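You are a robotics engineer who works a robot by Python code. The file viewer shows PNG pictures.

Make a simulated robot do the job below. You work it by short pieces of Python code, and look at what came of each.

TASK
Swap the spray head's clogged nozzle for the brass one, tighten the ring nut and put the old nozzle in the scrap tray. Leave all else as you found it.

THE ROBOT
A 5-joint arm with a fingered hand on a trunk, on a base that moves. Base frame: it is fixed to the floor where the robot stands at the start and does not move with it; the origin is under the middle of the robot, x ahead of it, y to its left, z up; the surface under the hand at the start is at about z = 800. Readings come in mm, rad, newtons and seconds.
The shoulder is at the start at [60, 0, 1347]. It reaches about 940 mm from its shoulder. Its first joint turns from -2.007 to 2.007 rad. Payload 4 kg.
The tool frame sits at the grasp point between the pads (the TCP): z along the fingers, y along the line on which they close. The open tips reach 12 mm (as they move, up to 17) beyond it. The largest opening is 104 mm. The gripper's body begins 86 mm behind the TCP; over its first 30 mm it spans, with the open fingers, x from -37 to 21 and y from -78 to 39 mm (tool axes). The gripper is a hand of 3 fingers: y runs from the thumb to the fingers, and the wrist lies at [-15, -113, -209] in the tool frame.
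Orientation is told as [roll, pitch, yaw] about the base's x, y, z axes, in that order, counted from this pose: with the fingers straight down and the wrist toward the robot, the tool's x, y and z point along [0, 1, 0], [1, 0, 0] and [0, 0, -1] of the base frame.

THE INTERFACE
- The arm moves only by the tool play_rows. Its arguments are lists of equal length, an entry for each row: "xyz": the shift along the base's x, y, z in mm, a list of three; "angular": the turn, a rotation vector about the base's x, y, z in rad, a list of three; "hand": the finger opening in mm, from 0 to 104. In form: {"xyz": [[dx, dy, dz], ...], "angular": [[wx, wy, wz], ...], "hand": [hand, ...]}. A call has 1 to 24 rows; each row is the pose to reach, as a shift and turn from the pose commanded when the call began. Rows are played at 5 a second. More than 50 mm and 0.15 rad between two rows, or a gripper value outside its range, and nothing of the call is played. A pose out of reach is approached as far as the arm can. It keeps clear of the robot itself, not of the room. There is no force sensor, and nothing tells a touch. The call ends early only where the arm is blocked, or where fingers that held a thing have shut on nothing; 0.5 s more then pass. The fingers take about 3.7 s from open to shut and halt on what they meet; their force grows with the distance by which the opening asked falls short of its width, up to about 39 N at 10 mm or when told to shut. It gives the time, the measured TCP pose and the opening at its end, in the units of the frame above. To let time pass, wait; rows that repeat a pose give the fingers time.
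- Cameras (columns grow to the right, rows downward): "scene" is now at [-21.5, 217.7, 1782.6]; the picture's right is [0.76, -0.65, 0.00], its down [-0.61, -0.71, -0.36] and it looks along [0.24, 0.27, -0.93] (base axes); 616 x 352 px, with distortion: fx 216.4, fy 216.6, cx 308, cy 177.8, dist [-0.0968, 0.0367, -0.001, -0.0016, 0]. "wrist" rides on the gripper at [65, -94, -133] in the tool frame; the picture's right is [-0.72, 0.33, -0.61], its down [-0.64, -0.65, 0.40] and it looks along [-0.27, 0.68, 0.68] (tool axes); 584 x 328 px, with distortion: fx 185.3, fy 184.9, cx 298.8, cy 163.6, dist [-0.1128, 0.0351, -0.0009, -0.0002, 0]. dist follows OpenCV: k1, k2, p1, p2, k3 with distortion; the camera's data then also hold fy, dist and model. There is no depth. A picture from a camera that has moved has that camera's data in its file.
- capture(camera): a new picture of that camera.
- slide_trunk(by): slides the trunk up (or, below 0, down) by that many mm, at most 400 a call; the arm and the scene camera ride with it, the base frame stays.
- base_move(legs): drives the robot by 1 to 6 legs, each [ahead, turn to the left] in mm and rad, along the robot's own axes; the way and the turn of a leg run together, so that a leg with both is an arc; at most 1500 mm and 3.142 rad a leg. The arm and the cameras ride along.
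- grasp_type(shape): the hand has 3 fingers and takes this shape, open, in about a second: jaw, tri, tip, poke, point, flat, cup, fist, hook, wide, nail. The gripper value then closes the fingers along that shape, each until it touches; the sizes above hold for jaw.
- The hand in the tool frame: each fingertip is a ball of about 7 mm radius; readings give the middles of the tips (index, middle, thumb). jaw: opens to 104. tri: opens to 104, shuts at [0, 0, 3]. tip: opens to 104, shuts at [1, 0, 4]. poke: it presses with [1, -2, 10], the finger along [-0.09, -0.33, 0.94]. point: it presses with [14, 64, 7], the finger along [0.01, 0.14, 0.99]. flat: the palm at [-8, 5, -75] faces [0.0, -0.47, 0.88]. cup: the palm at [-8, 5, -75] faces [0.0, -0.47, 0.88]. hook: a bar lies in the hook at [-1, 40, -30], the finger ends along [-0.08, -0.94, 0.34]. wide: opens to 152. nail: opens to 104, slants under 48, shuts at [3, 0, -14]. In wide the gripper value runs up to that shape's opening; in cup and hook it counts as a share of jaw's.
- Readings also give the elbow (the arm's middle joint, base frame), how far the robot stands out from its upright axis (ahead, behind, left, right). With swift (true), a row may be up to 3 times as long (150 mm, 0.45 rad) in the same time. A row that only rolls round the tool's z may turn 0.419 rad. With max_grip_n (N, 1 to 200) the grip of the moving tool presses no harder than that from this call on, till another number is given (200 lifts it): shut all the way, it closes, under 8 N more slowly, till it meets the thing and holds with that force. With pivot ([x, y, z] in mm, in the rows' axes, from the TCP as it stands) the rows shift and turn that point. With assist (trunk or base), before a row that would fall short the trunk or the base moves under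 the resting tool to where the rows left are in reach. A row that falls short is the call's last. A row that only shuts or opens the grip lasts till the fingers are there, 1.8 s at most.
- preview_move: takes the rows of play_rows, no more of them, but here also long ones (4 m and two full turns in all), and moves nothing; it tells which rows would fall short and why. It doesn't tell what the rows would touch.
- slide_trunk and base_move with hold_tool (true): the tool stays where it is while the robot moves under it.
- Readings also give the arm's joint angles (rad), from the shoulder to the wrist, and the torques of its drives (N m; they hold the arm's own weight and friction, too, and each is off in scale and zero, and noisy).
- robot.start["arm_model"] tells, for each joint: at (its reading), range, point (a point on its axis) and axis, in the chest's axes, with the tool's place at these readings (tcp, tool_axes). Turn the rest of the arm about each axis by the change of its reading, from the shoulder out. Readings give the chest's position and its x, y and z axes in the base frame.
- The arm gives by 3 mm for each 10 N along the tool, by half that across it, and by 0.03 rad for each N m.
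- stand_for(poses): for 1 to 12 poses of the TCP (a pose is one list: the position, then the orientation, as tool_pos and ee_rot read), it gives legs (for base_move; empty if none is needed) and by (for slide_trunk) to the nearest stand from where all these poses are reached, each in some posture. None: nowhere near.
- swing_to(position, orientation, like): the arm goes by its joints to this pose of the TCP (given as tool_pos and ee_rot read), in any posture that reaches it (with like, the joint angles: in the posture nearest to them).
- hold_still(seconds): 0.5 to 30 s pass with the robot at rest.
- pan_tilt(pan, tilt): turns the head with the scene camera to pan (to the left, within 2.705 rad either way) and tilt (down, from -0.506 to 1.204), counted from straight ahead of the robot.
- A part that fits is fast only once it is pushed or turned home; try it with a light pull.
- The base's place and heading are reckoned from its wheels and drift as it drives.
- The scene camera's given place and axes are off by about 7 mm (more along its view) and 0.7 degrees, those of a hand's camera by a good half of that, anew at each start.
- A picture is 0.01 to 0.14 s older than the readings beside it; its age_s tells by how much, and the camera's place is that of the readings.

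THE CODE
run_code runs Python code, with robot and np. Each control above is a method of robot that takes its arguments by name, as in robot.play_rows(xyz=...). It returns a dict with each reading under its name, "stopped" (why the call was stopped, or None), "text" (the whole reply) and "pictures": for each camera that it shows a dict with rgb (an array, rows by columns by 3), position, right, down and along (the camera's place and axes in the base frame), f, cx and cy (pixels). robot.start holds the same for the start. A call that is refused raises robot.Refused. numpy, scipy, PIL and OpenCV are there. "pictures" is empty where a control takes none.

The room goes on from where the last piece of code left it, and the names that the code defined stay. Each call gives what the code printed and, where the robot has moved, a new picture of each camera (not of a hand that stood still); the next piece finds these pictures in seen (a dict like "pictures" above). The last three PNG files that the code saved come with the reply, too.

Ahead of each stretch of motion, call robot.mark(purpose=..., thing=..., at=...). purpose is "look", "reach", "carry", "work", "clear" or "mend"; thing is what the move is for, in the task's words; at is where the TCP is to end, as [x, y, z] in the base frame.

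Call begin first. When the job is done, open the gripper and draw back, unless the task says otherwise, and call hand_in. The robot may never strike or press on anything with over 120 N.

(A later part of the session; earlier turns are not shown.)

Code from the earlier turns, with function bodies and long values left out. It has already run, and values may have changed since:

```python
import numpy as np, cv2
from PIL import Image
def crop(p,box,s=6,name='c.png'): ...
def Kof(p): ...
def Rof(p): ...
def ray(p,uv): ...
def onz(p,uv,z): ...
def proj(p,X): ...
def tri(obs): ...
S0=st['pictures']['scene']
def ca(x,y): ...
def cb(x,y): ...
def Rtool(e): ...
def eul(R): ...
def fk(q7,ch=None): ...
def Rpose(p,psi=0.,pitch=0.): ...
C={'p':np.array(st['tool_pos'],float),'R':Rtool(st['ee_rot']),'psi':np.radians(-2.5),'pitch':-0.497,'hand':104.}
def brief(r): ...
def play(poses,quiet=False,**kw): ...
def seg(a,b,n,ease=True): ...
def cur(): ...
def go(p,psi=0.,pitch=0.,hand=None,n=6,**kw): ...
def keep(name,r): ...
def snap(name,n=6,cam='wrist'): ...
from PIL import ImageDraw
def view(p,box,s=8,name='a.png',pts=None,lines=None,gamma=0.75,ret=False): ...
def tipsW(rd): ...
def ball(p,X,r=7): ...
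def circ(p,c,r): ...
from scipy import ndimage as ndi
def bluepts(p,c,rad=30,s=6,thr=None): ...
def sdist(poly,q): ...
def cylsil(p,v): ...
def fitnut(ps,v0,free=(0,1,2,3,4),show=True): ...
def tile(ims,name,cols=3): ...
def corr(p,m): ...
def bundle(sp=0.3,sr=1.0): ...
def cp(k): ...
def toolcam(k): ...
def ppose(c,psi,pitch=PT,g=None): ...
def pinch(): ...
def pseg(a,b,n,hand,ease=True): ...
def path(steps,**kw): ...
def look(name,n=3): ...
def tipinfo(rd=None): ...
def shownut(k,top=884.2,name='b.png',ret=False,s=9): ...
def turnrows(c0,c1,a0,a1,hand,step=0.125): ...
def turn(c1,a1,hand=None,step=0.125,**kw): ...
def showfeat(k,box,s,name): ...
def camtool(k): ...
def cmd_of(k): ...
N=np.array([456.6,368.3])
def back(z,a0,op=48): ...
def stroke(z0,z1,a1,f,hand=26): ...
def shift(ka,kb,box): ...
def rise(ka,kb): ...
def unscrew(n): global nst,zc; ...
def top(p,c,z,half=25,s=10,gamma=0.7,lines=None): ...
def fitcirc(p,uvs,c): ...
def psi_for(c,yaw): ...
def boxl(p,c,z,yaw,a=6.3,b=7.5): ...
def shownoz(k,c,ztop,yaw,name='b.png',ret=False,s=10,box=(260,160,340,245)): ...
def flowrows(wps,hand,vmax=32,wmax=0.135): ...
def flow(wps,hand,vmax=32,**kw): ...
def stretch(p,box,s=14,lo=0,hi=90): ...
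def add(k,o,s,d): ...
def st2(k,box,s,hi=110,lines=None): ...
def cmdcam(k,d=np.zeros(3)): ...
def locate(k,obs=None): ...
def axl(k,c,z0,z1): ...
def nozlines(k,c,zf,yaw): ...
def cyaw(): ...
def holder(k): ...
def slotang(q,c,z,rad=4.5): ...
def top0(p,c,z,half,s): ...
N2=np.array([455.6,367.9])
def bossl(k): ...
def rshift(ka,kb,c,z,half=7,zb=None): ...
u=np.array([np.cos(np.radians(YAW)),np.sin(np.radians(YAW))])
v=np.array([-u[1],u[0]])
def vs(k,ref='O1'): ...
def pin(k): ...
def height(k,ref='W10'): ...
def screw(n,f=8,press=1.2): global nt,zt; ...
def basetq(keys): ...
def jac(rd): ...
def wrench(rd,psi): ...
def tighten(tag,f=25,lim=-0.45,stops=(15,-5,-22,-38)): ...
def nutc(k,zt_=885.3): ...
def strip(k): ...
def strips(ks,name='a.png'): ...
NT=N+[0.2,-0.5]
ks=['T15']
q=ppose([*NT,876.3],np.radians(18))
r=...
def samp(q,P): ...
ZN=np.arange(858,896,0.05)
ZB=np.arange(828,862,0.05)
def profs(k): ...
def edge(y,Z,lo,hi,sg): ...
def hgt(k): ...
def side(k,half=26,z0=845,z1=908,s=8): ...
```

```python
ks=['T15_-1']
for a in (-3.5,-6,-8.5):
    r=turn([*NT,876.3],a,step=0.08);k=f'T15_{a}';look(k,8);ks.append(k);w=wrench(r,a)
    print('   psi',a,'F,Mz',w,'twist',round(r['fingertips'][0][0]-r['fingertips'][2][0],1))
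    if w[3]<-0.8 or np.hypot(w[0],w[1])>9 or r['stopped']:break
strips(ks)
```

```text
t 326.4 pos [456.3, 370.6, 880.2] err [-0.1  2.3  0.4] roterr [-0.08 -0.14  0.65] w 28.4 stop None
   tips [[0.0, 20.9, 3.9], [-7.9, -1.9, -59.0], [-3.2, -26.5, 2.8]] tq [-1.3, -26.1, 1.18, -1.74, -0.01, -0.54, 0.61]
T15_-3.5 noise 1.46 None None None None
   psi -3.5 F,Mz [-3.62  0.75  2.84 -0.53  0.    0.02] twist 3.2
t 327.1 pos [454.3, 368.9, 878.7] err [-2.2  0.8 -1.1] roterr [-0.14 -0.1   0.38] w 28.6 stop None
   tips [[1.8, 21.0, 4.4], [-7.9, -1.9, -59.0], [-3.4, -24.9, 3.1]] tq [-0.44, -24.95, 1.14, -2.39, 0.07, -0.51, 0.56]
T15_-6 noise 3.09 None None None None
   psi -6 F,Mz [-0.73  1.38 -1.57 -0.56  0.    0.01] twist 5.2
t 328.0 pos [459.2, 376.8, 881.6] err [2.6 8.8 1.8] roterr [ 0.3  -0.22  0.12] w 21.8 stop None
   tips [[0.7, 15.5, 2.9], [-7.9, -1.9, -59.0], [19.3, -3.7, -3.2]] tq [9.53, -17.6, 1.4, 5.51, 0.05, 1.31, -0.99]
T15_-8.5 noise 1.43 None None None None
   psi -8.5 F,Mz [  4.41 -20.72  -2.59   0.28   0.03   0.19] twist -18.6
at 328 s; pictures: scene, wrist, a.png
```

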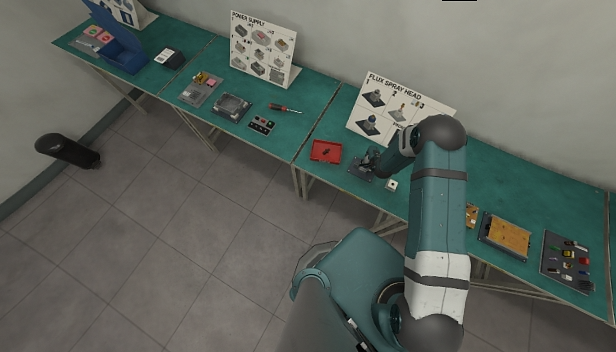

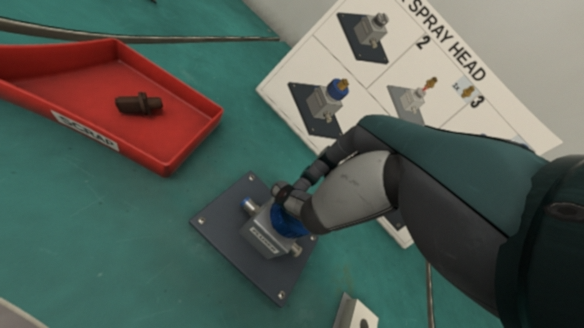

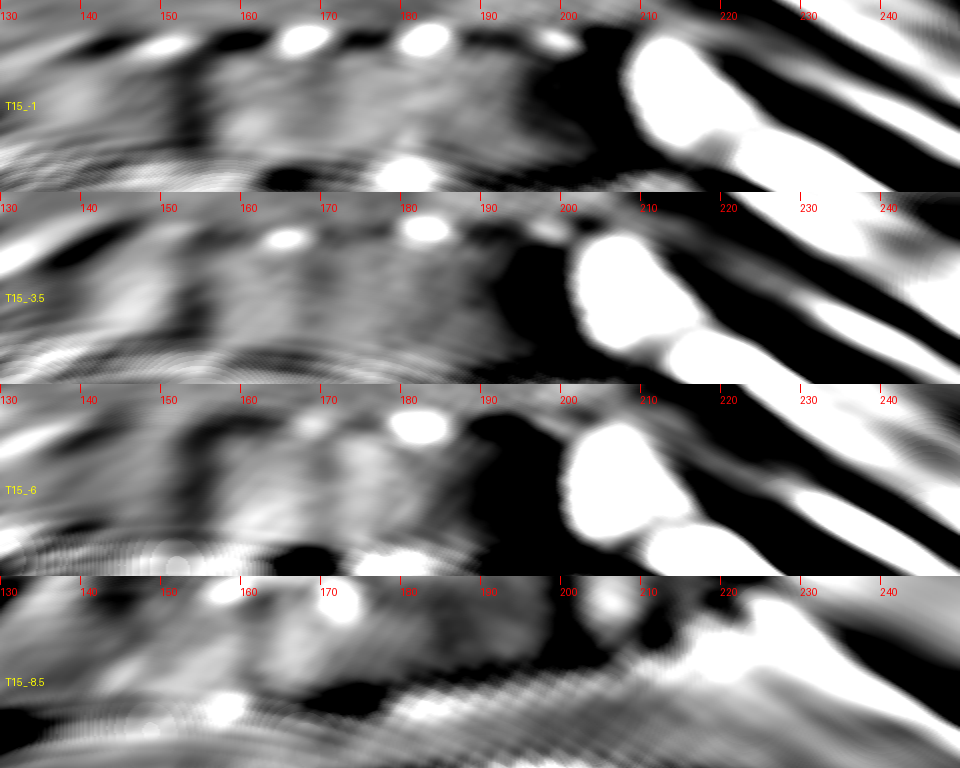

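```python
robot.mark(purpose='clear',thing='ring nut',at=[432,335,965])
NL=NT+[-2,5]
r=play([(*ppose([*c,z],C['psi']),60) for c,z in [(NT+[-1,3],877),(NL,879),(NL,882),(NL,885),(NL,888),(NL,891)]]);tipinfo();look('E0',4);print(wrench(r,-8.5))
st2('E0',(245,155,345,255),9,hi=150).save('a.png')
```

```text
t 329.6 pos [456.2, 372.6, 894.3] err [ 1.6 -0.4 -0.2] roterr [-0.08 -0.05 -0.03] w 60.4 stop None
   tips [[0.5, 35.7, 4.0], [-7.9, -4.1, -46.9], [0.3, -38.3, 3.3]] tq [-0.25, -25.07, 1.04, -2.74, -0.02, -0.54, 0.07]
   index [485.9 392.7 891.3] thumb [423.6 352.6 890.1] mid [454.7 372.6 890.7] sep 74.0
E0 noise 1.27 None None None None
[ 0.6   0.74 -1.99  0.   -0.   -0.  ]
at 330 s; pictures: scene, wrist, a.png
```

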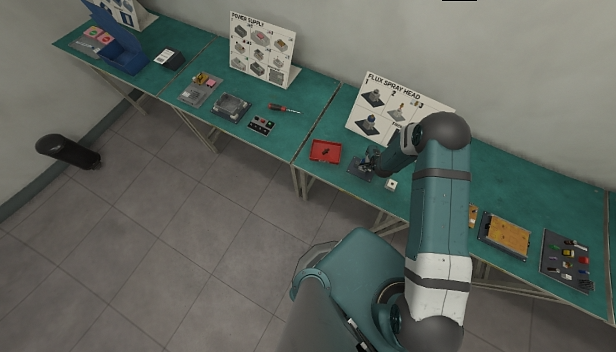

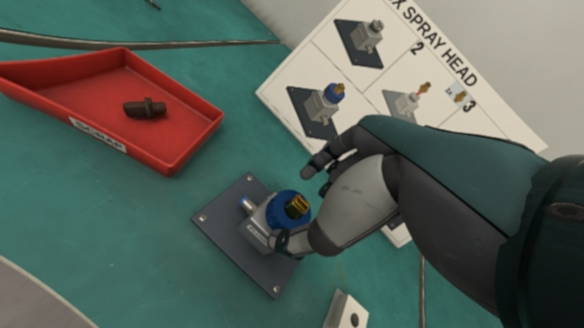

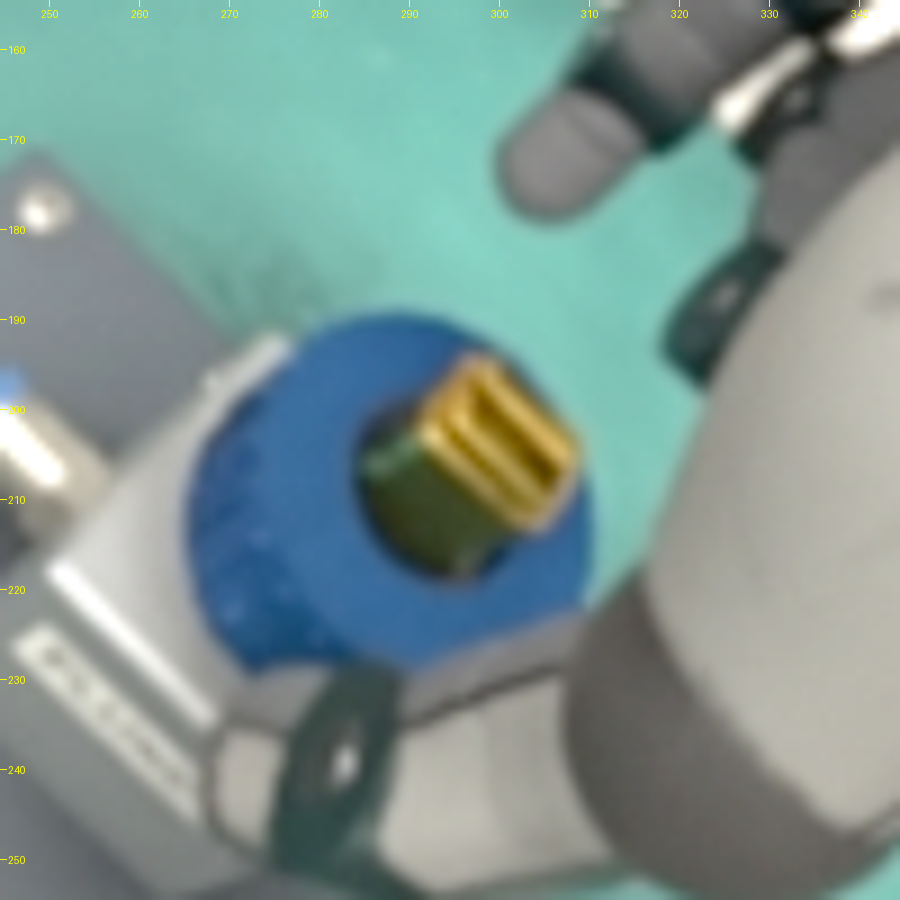

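```python
look('E0',10);strips(['T14_-5','T15_-6','E0','W3'])
```

```text
E0 noise 1.26 None None None None
at 330 s; pictures: a.png
```

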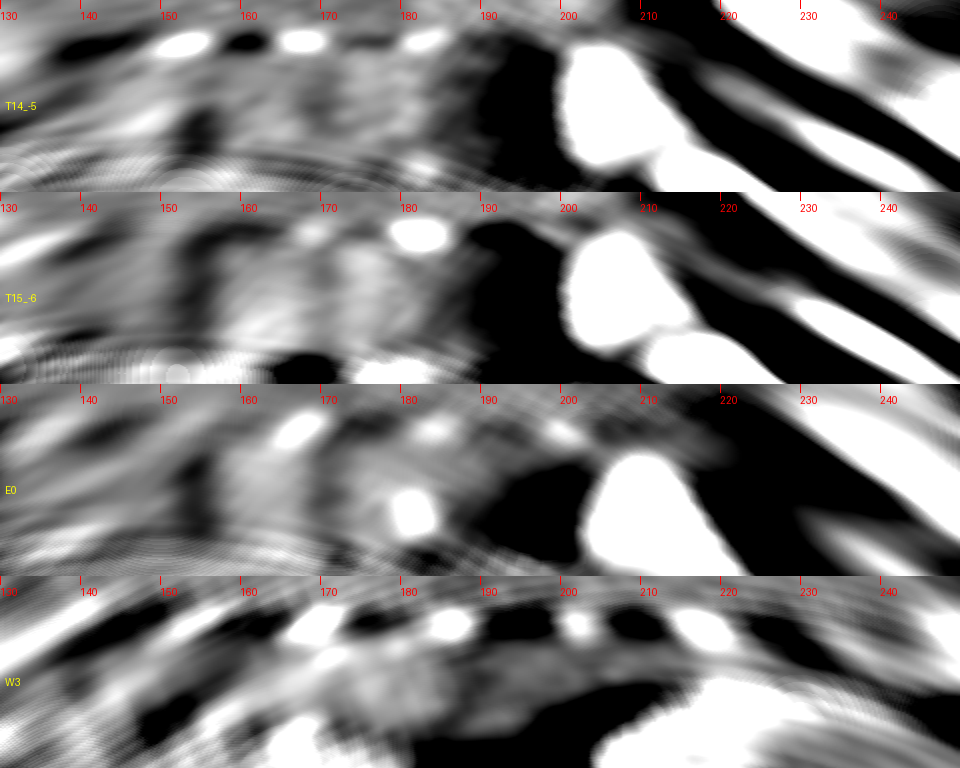

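```python
a=cur();mid=(C['p']+[0,-2,32],C['psi'],C['pitch'],104);end=(np.array([432,335,965.]),0,-0.12,104)
r=play(seg(a,mid,3,False)+seg(mid,end,5));C['psi']=0;C['pitch']=-0.12
look('E1',6)
tile([view(cp(k),(170,155,320,328),5,ret=True) for k in ['W1','E1']],'a.png')
print('plate',shift('W1','E1',(180,185,245,265)),'tray',shift('W1','E1',(150,110,225,165)),'holder',shift('W1','E1',(266,285,286,315)),'card',shift('W1','E1',(250,40,350,130)))
S1=robot.capture(camera='scene')['pictures']['scene'];tile([view(s,(290,60,470,210),4,ret=True) for s in (S0,S1)],'b.png')
```

```text
t 331.6 pos [431.7, 333.3, 965.0] err [-0.3 -1.7  0. ] roterr [-0.12 -0.03 -0.14] w 93.1 stop None
   tips [[0.5, 54.5, 4.3], [-7.9, -4.1, -46.9], [-0.6, -59.5, 0.9]] tq [-0.12, -23.43, 1.41, -1.59, 0.07, -0.7, 0.15]
E1 noise 3.05 None None None None
plate (array([0.  , 0.22]), np.float64(1.9)) tray (array([-0.14,  1.65]), np.float64(16.0)) holder (array([ 0.21, -0.35]), np.float64(3.4)) card (array([-0.63,  0.09]), np.float64(4.4))
at 333 s; pictures: scene, wrist, a.png, b.png
```

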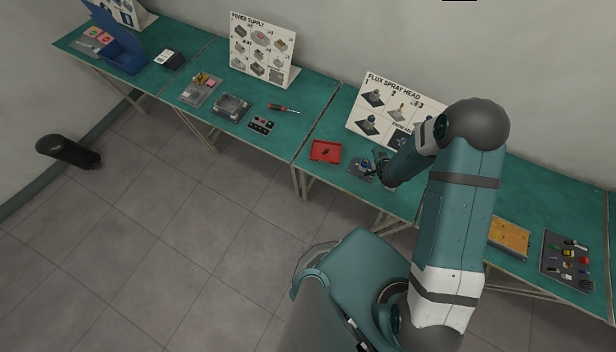

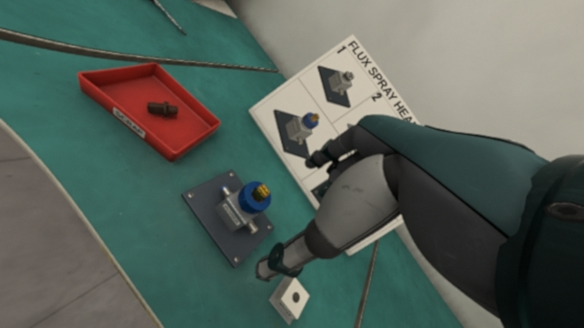

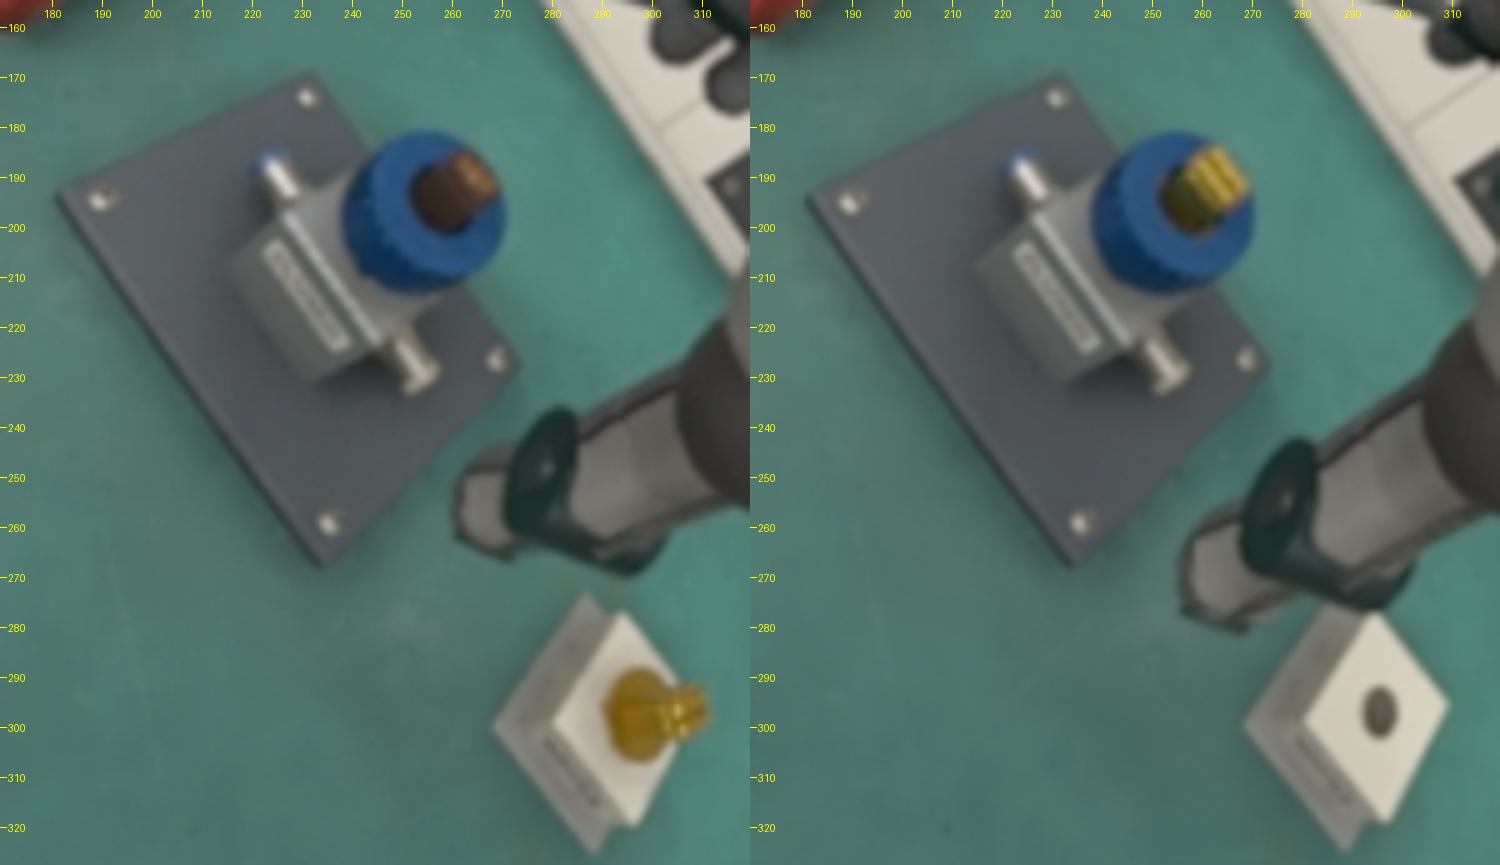

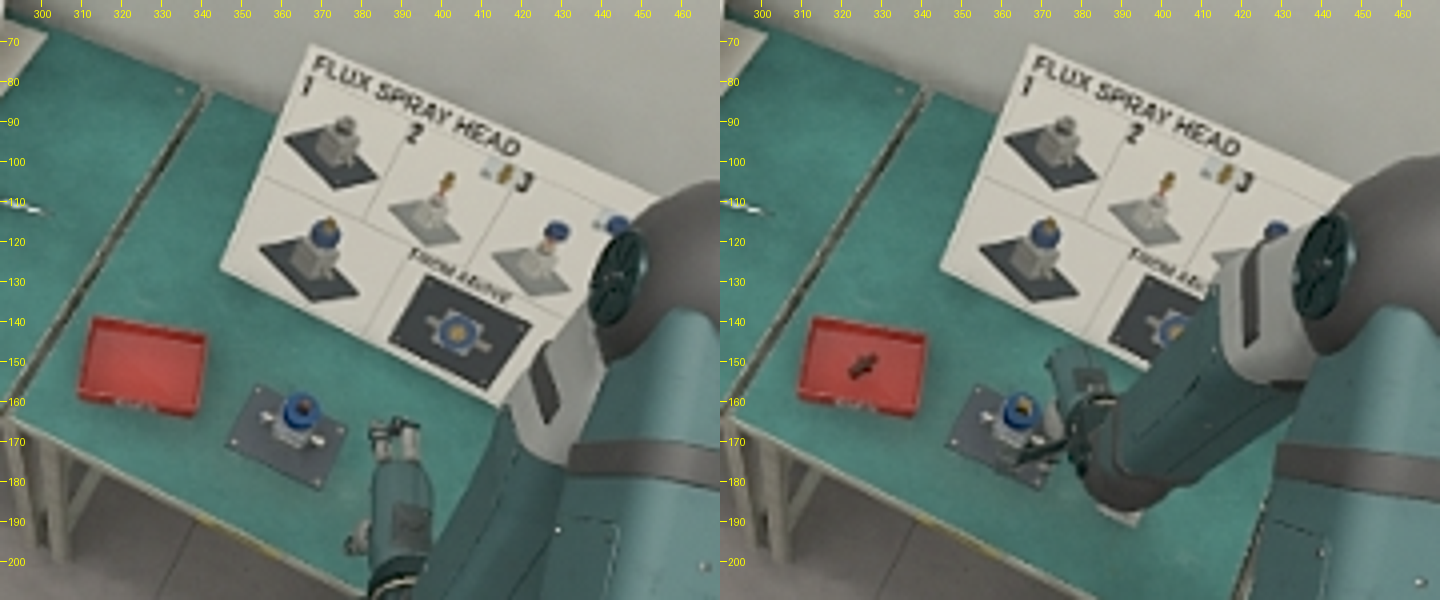

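```python
robot.mark(purpose='clear',thing='spray head',at=[395,295,1020])
r=go([395,295,1020],0,-0.25,hand=104,n=4)
```

```text
t 334.0 pos [394.6, 293.5, 1018.8] err [-0.4 -1.5 -1.2] roterr [-0.01 -0.08  0.02] w 93.1 stop None
   tips [[0.5, 54.5, 4.3], [-7.9, -4.1, -46.9], [-0.6, -59.5, 0.9]] tq [-0.33, -19.28, 1.12, -1.04, 0.03, -0.6, 0.08]
at 334 s; pictures: scene, wrist
```

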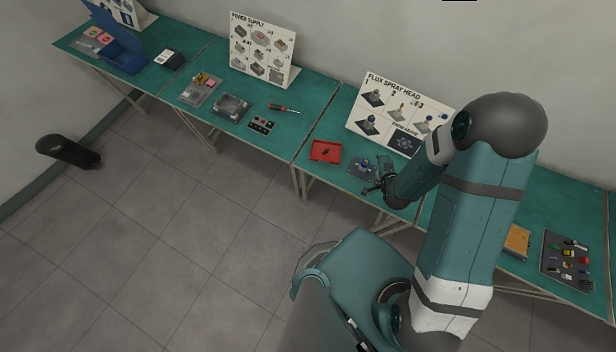

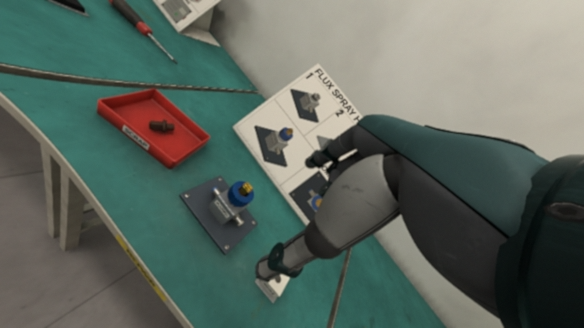

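Request:
hand_in()

```text
Handed in.
```

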